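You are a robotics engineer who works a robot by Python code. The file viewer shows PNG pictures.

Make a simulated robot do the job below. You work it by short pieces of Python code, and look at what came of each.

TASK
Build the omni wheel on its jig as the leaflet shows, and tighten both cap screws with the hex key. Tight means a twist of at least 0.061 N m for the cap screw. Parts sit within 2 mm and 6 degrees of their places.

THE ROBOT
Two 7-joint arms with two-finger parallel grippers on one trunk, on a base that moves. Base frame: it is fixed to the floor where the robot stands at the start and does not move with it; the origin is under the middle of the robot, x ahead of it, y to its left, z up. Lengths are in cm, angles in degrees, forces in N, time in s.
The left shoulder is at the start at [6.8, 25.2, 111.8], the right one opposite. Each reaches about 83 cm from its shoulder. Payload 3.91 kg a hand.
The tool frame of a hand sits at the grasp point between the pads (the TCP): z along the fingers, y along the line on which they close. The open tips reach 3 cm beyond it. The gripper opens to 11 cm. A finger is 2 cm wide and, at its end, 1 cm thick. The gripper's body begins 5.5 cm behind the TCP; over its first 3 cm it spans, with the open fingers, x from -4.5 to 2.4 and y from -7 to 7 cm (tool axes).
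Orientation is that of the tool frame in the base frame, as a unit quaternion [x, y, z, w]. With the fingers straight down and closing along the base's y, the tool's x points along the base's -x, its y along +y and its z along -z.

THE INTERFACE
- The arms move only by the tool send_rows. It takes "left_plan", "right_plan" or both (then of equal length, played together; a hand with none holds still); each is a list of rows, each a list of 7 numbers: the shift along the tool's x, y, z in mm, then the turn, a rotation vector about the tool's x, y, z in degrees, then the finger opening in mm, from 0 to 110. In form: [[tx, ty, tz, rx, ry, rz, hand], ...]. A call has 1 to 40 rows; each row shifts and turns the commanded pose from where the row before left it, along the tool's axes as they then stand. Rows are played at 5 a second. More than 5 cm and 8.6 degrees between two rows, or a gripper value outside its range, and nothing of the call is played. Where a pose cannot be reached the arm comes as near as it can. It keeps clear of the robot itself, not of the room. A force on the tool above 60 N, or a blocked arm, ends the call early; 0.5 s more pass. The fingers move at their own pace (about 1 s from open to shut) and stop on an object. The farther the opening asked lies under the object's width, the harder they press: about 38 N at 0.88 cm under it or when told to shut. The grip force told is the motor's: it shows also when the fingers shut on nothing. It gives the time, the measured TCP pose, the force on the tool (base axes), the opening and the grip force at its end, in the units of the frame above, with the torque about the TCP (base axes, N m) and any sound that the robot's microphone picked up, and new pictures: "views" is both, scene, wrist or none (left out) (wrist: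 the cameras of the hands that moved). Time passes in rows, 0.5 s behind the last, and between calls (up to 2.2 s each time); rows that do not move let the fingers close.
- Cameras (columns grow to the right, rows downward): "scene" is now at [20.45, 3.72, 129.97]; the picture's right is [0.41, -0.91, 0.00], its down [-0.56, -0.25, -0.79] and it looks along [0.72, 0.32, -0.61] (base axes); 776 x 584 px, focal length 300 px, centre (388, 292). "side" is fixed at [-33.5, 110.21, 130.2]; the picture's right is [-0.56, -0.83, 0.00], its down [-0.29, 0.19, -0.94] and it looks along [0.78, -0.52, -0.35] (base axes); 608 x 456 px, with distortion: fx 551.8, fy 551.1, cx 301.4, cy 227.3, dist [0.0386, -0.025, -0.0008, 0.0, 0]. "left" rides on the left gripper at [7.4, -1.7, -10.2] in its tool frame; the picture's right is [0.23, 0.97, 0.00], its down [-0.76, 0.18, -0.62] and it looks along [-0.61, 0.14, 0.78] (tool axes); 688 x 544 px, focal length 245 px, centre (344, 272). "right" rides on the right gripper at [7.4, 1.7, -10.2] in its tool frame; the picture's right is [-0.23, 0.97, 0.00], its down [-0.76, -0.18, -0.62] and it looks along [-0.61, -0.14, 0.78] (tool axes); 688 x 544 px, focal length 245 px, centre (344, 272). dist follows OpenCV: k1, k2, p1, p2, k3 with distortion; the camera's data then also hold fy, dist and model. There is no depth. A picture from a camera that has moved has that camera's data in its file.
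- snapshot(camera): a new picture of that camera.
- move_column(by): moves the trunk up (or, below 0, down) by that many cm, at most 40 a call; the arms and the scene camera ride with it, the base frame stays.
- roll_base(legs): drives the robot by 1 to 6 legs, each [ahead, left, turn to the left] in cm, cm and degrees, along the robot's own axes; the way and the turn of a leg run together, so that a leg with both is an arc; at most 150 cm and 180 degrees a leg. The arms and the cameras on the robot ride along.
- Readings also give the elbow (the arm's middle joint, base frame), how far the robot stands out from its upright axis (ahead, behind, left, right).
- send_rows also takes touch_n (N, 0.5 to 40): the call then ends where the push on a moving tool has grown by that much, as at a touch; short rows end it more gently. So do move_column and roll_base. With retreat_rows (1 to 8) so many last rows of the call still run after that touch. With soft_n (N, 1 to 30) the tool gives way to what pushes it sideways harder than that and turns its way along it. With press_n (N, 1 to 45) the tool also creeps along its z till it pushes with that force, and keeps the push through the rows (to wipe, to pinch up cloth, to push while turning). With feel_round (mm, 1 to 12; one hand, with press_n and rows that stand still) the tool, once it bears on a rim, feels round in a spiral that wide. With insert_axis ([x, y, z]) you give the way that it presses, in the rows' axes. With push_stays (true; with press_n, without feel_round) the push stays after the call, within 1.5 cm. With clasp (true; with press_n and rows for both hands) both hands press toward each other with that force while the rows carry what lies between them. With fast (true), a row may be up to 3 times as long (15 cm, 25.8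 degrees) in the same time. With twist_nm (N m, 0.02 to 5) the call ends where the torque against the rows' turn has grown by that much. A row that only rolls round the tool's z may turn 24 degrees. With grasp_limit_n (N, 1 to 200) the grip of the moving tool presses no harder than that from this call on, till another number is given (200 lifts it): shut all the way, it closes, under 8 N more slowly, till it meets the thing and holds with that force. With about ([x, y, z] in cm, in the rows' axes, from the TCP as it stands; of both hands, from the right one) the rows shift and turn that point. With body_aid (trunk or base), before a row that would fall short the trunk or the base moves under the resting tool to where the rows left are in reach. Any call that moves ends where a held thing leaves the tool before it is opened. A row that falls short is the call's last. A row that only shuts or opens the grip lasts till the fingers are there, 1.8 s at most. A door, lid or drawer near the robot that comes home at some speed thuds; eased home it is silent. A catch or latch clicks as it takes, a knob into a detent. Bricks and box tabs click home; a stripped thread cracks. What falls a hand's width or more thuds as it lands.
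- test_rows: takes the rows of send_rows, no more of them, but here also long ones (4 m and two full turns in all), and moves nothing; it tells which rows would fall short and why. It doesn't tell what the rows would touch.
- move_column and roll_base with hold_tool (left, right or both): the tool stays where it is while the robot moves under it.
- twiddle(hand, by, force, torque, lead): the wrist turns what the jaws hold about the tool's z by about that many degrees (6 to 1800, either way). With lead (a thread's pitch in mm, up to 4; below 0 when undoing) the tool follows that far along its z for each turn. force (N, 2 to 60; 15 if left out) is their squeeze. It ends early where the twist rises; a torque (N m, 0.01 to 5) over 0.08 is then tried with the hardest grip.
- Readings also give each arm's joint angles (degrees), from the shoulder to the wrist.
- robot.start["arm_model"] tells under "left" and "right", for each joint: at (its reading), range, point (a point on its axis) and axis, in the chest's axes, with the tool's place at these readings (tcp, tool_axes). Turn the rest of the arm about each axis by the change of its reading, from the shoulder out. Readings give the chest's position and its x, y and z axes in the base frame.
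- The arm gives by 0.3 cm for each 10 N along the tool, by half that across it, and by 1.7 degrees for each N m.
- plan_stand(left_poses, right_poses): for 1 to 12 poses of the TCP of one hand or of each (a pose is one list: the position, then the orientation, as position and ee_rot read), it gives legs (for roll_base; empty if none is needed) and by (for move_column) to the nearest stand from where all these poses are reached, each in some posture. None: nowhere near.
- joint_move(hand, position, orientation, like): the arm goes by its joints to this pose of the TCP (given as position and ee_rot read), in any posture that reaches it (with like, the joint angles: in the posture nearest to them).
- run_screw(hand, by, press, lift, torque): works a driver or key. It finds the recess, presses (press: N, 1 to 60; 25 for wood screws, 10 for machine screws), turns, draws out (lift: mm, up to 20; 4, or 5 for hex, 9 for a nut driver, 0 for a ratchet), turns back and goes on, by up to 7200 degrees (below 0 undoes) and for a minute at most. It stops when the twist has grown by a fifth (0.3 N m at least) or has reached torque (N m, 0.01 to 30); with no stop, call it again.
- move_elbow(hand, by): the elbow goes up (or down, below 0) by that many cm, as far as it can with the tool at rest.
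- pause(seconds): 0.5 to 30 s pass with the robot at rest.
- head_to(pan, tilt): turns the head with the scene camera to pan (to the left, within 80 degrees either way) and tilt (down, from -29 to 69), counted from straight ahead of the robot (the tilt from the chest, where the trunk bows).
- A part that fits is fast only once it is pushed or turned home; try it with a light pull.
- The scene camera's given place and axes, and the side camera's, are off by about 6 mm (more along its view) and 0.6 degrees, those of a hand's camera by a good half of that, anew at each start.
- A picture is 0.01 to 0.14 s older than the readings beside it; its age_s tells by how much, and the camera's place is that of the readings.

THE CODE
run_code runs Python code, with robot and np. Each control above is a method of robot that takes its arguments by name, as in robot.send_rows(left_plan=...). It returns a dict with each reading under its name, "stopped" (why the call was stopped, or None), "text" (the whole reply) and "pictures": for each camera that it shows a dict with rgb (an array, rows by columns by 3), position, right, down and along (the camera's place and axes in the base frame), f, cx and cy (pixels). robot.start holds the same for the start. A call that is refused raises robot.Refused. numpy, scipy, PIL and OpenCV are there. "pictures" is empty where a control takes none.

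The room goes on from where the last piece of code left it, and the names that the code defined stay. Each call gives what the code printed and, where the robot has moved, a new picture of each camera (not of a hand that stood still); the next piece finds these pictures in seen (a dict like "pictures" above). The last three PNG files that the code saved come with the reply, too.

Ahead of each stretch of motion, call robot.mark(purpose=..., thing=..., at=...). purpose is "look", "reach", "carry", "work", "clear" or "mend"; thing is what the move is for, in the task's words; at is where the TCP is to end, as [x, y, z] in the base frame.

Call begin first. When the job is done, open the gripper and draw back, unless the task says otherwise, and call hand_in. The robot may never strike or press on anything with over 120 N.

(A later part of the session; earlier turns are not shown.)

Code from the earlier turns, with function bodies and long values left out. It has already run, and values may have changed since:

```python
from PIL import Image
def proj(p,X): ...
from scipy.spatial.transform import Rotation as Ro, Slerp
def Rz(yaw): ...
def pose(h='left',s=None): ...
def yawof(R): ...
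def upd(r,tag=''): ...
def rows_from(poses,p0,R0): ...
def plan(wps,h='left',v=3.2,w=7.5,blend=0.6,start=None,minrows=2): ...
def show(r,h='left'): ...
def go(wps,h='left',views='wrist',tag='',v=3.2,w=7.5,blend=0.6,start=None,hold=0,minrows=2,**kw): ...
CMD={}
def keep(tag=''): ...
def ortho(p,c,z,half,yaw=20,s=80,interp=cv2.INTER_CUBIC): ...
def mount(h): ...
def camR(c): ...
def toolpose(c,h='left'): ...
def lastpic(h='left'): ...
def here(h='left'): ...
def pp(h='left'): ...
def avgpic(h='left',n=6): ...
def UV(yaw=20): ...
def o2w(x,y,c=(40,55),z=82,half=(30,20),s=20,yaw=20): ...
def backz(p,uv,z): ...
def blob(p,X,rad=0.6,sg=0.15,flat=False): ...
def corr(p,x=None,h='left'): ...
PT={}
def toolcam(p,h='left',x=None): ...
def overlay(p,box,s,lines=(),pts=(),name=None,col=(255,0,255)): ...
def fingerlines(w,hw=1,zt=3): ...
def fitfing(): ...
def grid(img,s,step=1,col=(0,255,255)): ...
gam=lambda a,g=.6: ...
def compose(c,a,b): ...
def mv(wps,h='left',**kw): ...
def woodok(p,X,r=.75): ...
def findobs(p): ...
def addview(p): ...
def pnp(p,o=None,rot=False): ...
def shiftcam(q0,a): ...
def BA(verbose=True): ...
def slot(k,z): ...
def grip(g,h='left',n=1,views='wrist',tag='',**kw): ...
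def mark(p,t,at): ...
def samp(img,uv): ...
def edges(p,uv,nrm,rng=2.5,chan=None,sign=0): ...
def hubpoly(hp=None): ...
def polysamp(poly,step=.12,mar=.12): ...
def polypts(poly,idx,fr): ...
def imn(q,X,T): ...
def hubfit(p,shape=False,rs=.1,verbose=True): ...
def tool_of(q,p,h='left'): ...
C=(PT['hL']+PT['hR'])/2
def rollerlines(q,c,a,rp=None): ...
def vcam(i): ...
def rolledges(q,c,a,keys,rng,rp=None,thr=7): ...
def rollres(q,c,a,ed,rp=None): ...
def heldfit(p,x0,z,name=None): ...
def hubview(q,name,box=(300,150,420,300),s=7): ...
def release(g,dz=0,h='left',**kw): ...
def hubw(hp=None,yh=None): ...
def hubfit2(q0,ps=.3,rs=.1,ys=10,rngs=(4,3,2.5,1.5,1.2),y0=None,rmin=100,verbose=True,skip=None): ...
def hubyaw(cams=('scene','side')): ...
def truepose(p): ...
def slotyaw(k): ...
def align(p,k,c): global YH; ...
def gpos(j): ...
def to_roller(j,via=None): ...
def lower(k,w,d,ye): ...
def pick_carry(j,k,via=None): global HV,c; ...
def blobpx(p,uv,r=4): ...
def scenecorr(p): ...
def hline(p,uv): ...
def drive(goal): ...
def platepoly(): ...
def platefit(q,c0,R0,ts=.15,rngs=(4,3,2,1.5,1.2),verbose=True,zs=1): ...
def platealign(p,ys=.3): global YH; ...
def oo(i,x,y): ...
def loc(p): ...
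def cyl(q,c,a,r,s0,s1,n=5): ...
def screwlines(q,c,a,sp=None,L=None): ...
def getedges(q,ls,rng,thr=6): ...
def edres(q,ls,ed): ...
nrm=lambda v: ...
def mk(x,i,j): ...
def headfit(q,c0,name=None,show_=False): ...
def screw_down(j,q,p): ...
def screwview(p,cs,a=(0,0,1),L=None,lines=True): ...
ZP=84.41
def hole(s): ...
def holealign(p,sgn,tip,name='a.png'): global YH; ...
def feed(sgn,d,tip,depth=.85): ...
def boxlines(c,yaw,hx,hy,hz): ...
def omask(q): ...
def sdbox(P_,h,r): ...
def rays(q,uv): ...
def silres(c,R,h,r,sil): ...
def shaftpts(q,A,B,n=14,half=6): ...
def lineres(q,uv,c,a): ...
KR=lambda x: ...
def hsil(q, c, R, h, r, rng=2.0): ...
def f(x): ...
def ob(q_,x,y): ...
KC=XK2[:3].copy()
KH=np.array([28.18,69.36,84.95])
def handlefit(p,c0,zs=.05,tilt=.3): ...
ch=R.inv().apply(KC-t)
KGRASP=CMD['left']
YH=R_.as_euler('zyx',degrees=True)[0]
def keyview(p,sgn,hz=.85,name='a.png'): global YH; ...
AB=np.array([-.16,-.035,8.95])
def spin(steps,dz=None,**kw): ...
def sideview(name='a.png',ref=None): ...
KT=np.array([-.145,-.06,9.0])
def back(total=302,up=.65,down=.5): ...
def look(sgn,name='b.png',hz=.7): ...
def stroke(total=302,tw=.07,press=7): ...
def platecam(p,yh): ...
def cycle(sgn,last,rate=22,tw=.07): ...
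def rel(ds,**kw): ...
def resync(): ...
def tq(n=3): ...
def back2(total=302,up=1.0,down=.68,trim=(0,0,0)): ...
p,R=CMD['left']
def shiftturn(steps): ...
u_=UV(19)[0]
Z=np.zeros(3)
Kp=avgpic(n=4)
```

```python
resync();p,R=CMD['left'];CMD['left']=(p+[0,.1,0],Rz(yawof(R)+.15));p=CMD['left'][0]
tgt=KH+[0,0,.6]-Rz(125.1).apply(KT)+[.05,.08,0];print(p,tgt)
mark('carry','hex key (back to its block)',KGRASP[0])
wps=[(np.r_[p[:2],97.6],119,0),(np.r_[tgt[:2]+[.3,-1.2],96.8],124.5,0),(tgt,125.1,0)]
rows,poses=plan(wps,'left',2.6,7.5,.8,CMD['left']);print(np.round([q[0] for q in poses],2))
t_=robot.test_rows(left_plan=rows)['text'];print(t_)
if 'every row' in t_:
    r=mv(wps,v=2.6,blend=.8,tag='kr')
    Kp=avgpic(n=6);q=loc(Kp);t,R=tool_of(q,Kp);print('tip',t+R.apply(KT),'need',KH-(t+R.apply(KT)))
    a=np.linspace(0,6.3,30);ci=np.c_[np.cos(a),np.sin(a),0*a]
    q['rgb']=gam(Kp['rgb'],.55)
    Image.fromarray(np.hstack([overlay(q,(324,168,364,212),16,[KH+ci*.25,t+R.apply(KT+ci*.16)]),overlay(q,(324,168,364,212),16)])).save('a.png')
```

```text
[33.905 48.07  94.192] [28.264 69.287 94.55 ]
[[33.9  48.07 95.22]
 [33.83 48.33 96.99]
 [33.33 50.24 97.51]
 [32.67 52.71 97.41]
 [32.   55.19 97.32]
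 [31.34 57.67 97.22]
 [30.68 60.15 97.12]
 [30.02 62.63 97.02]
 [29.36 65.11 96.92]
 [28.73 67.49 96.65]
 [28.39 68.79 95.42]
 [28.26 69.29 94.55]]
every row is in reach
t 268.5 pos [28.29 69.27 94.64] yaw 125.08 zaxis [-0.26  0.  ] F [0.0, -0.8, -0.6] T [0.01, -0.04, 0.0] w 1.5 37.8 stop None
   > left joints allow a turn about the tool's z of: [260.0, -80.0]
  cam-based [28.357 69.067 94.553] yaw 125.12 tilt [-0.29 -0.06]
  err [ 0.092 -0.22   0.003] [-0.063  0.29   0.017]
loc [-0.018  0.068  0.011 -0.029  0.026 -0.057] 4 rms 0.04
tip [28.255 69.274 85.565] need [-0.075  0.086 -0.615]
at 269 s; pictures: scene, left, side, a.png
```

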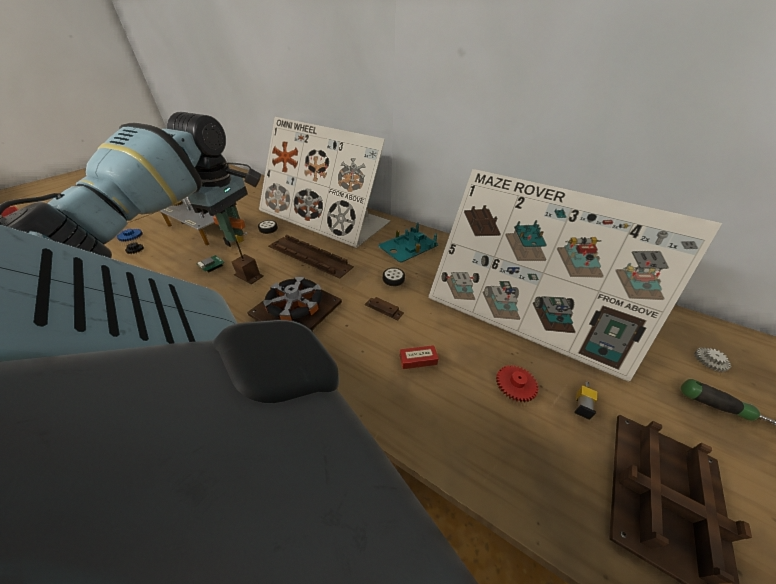

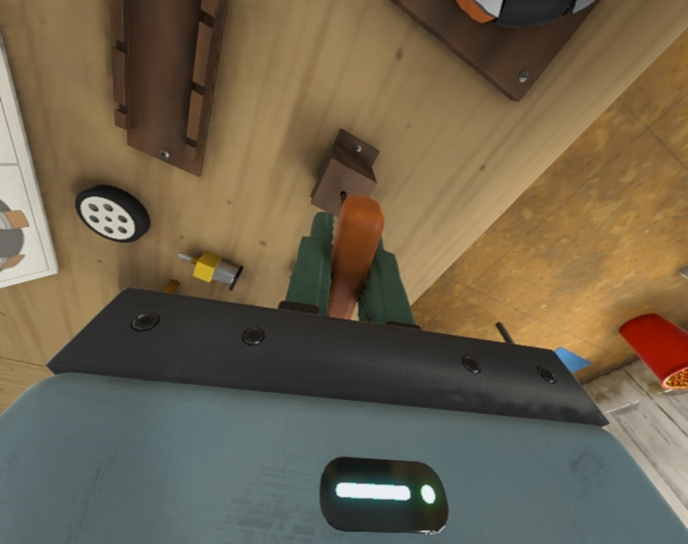

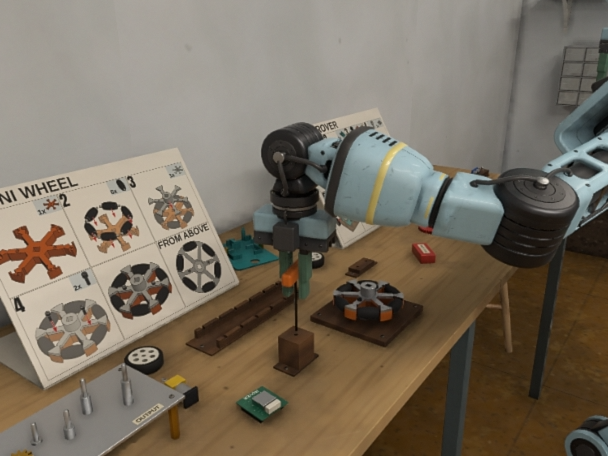

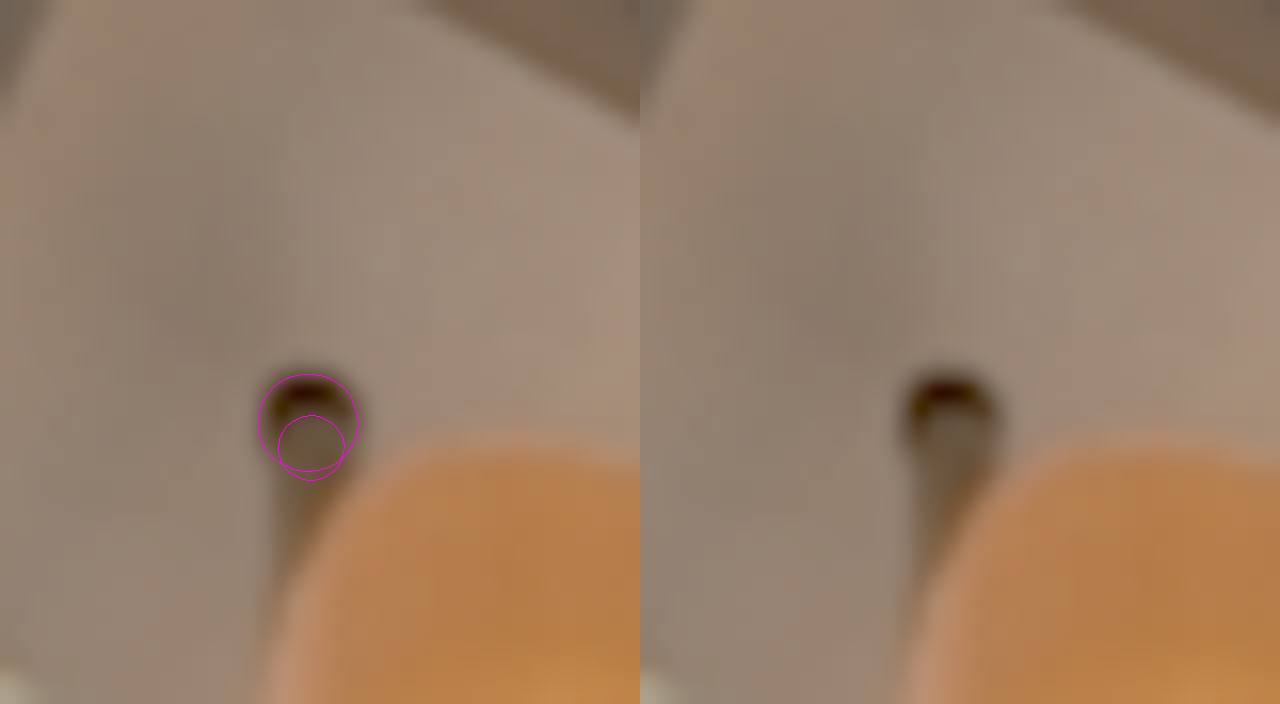

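```python
ds=[[-.06,.07,-.2],[0,0,-.2],[0,0,-.15],[0,0,-.15],[0,0,-.2],[0,0,-.3]]+[[0,0,-.45]]*8+[[0,0,-.25],[0,0,-.13],[0,0,-.08]]
print(np.sum(ds,0))
r=rel(ds,touch_n=4)
Kp=avgpic(n=6);q=loc(Kp);t,R=tool_of(q,Kp);print('tcp',t,'tip',t+R.apply(KT));x=handlefit(Kp,ch,.3);print('handle world',t+R.apply(x[:3]),KC)
```

```text
[-0.06  0.07 -5.26]
t 272.2 pos [28.26 69.22 89.38] yaw 125.08 zaxis [-0.1   0.05] F [0.6, 0.2, 0.3] T [0.03, -0.1, 0.0] w 1.5 37.7 stop None
   > left joints allow a turn about the tool's z of: [260.0, -80.0]
loc [ 0.028 -0.086  0.004 -0.082  0.077 -0.034] 4 rms 0.06
tcp [28.216 69.146 89.338] tip [28.148 69.305 80.338]
handle [-0.047 -0.067 -1.078 -0.03   0.044 -0.079] 79
handle world [28.247 69.223 90.416] [28.174 69.325 90.353]
at 272 s; pictures: scene, left, side
```

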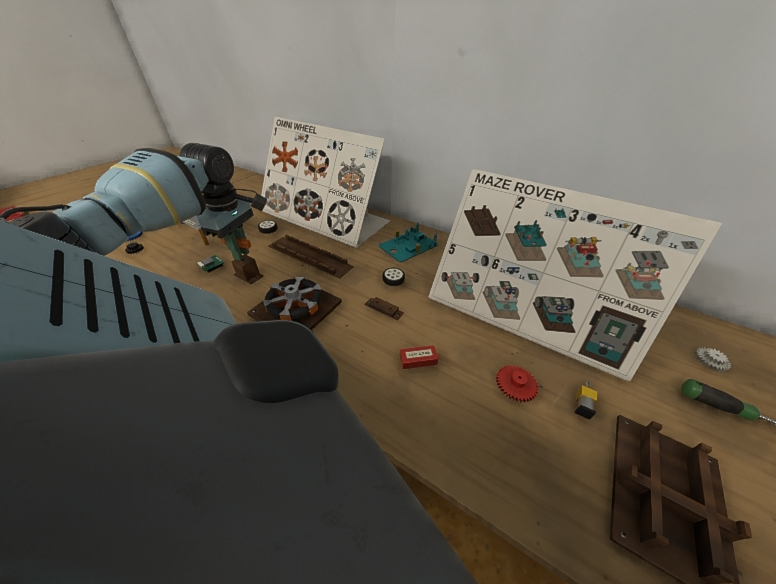

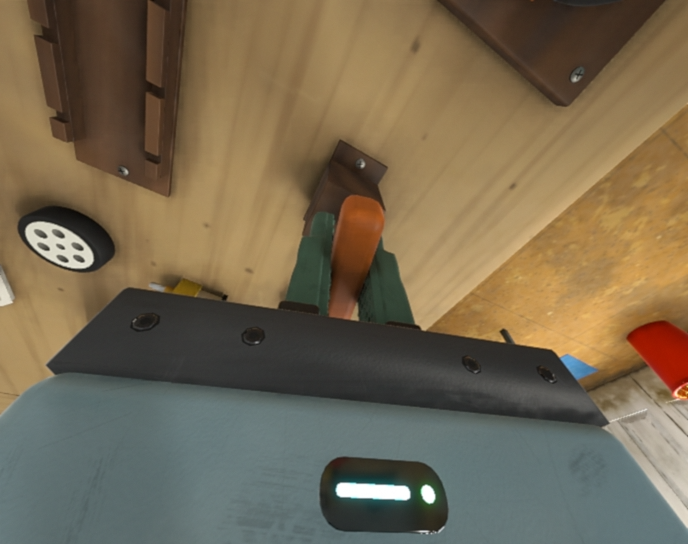

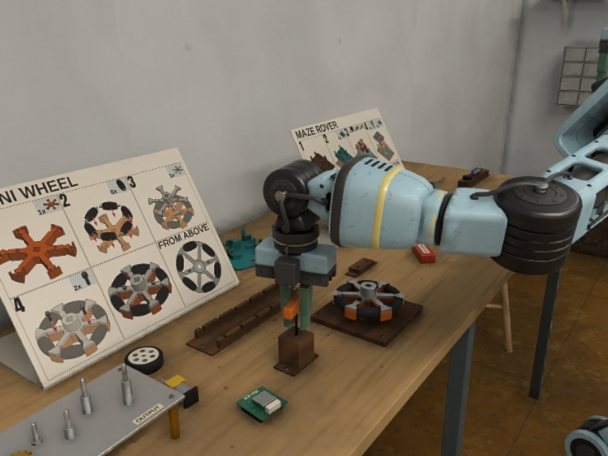

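```python
end=np.array([28.,66.,105.])
mark('clear','hex key (let go and draw back)',end)
r=release(36,-.05)
p=CMD['left'][0]
for e_,y_ in [(end,125),([30,66,104],125),([28,69,102],125)]:
    wps=[(np.r_[p[:2],97.5],125.1,36),(np.array(e_,float),y_,70)]
    rows,poses=plan(wps,'left',2.6,7.5,.6,CMD['left']);print(e_,robot.test_rows(left_plan=rows)['text'])
```

```text
t 272.9 pos [28.25 69.38 89.4 ] yaw 125.08 zaxis [-0.1   0.05] F [-0.4, -0.4, -0.4] T [0.01, 0.0, 0.03] w 3.6 0.1 stop None
   > left joints allow a turn about the tool's z of: [260.0, -80.0]
[ 28.  66. 105.] every row is in reach
[30, 66, 104] every row is in reach
[28, 69, 102] every row is in reach
at 273 s; pictures: scene, left, side
```

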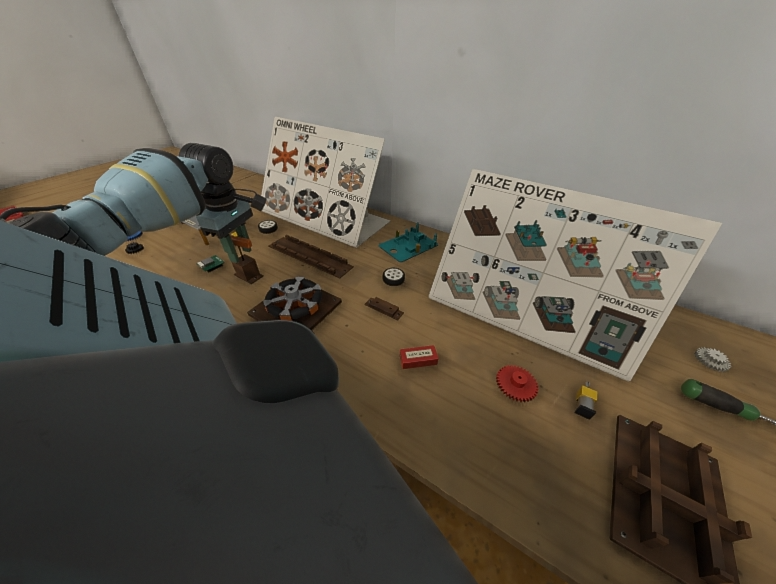

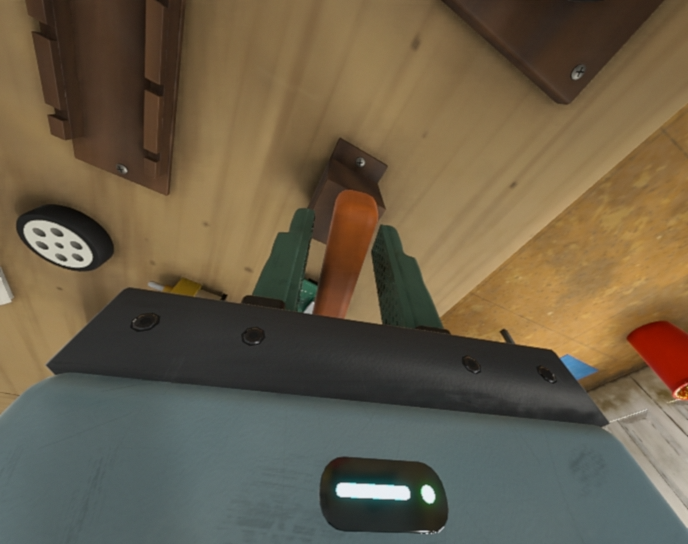

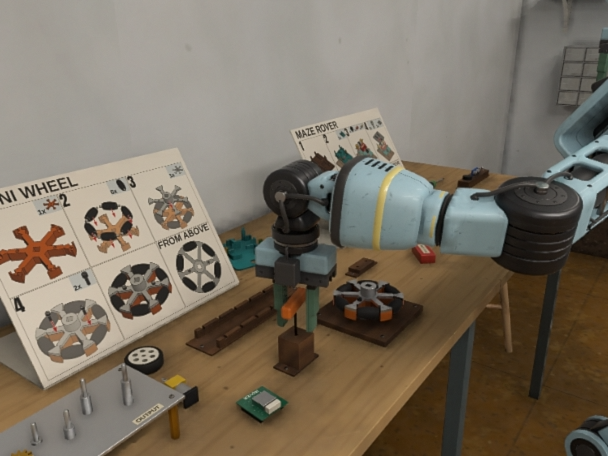

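```python
wps=[(np.r_[p[:2],97.5],125.1,65),(end,125,90)]
r=mv(wps,v=2.6,tag='end')
Kp=avgpic(n=8);q=loc(Kp)
c_,R_=platefit(q,np.r_[C[:2],ZP],Ro.from_euler('z',YH,degrees=True),ts=1);print(c_,R_.as_euler('zyx',degrees=True))
sd=avgpic('side',10);sc=avgpic('scene',10)
uv=proj(q,np.r_[C[:2],ZP-1])[0].astype(int);print(uv)
A=Image.fromarray(gam(Kp['rgb'],.7)).crop((uv[0]-70,max(0,uv[1]-70),uv[0]+70,max(0,uv[1]-70)+140)).resize((700,700),Image.BICUBIC)
B=Image.fromarray(gam(sd['rgb'],.7)).crop((314,245,424,355)).resize((700,700),Image.BICUBIC)
Image.fromarray(np.hstack([A,B])).save('a.png')
A=Image.fromarray(gam(sc['rgb'],.6)).crop((215,190,365,340)).resize((700,700),Image.BICUBIC)
B=Image.fromarray(gam(sd['rgb'],.7)).crop((0,150,250,400)).resize((700,700),Image.BICUBIC)
Image.fromarray(np.hstack([A,B])).save('b.png')
Image.fromarray(np.hstack([robot.start['pictures']['side']['rgb'],sd['rgb']])).save('c.png')
```

```text
t 275.0 pos [ 28.08  65.96 105.05] yaw 125.08 zaxis [-0.11 -0.2 ] F [1.1, -0.2, -0.3] T [-0.04, -0.03, 0.04] w 8.96 0.0 stop None
   > left joints allow a turn about the tool's z of: [270.0, -70.0]
  cam-based [ 28.073  65.875 104.962] yaw 125.03 tilt [-0.07 -0.29]
  err [ 0.073 -0.125 -0.038] [-0.285  0.071  0.032]
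loc [-0.073 -0.016 -0.086 -0.066  0.055 -0.045] 5 rms 0.06
plate [32.831 50.852 84.412] rot [ 0.5    0.654 -0.227] n 164 rms 0.17
[32.831 50.852 84.412] [19.733  0.653  0.502]
[437 -22]
at 275 s; pictures: scene, left, side, a.png, b.png, c.png
```

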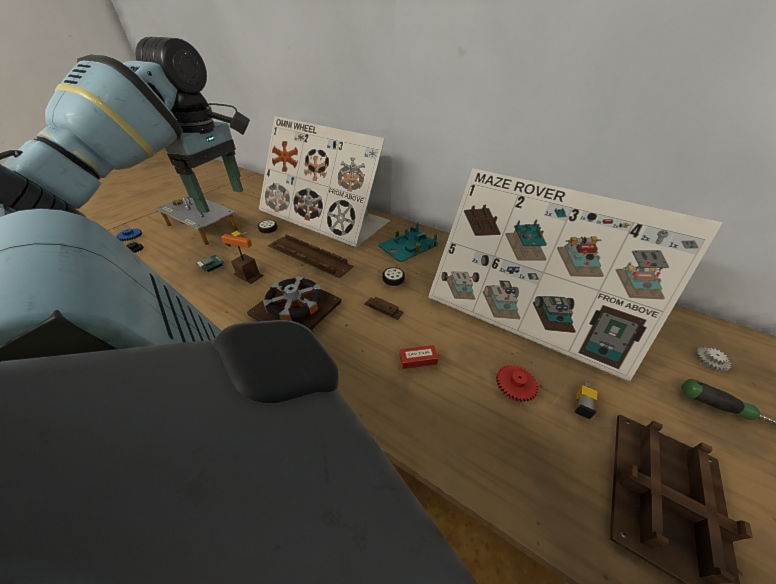

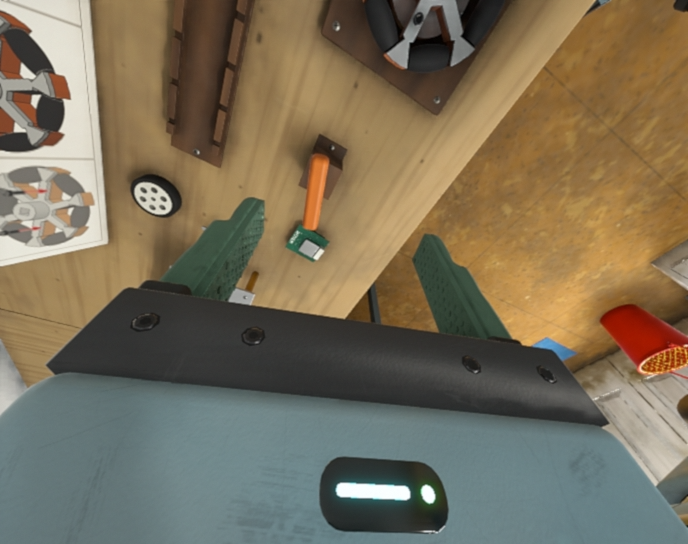

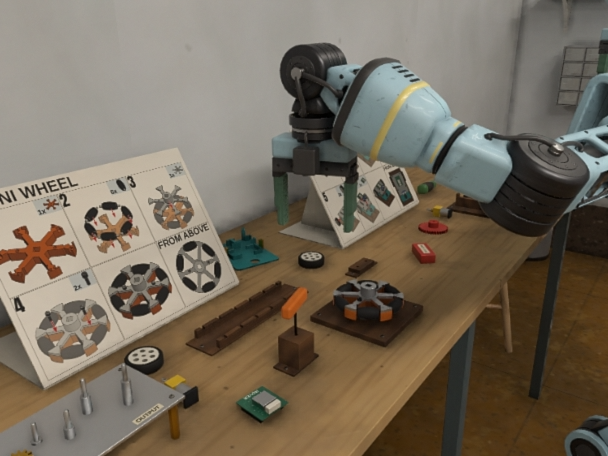

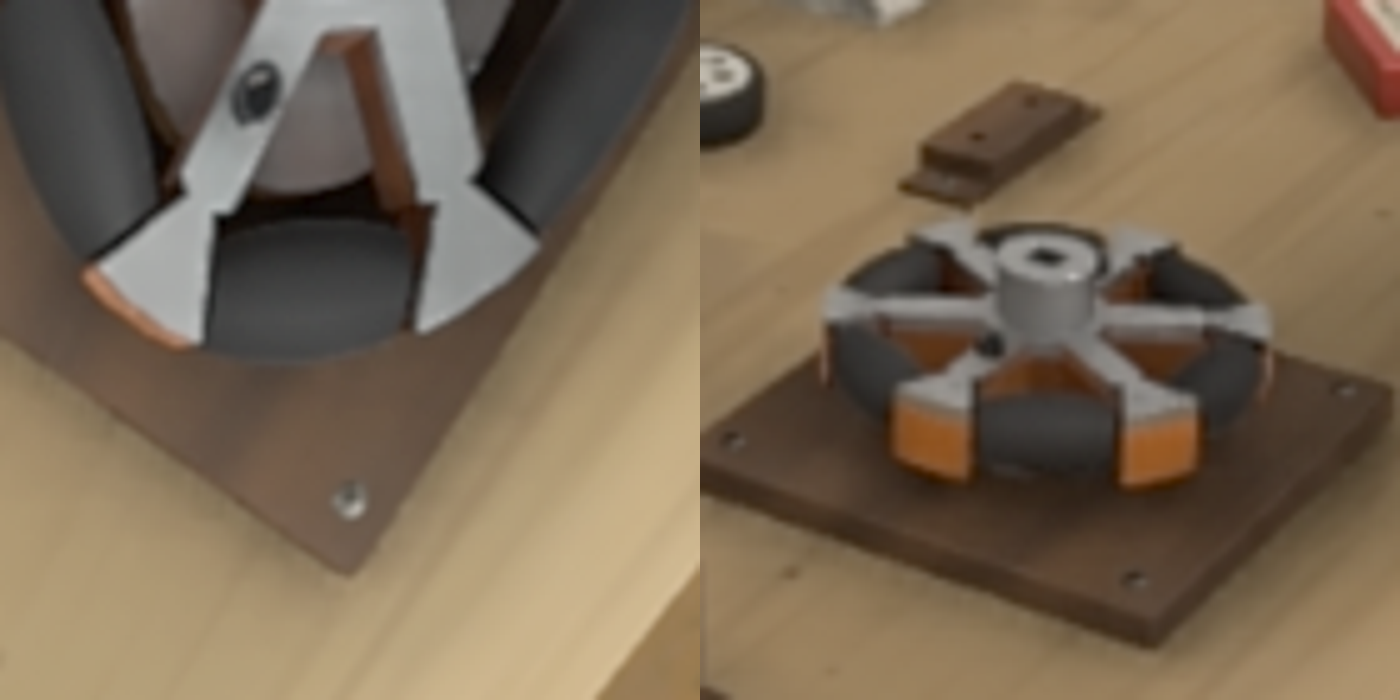

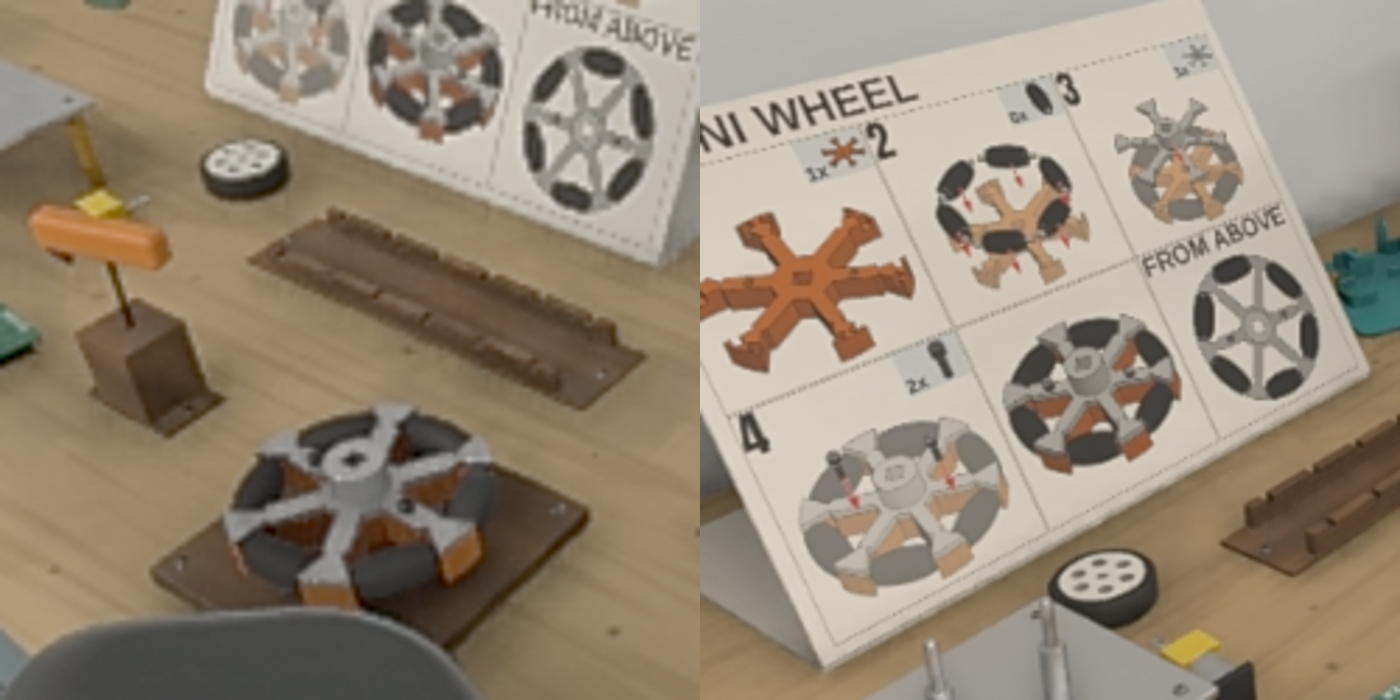

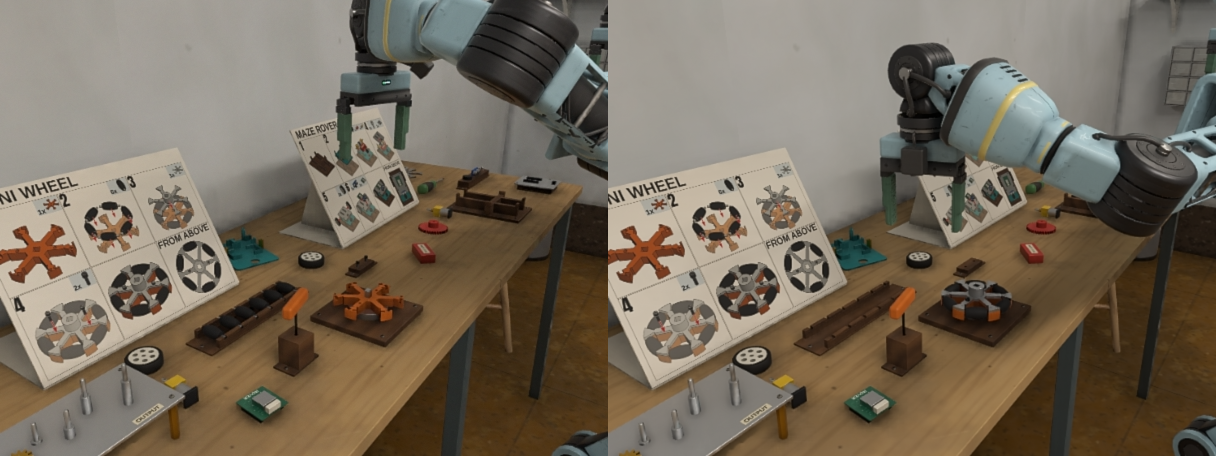

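Request:
hand_in()

```text
Handed in.
```

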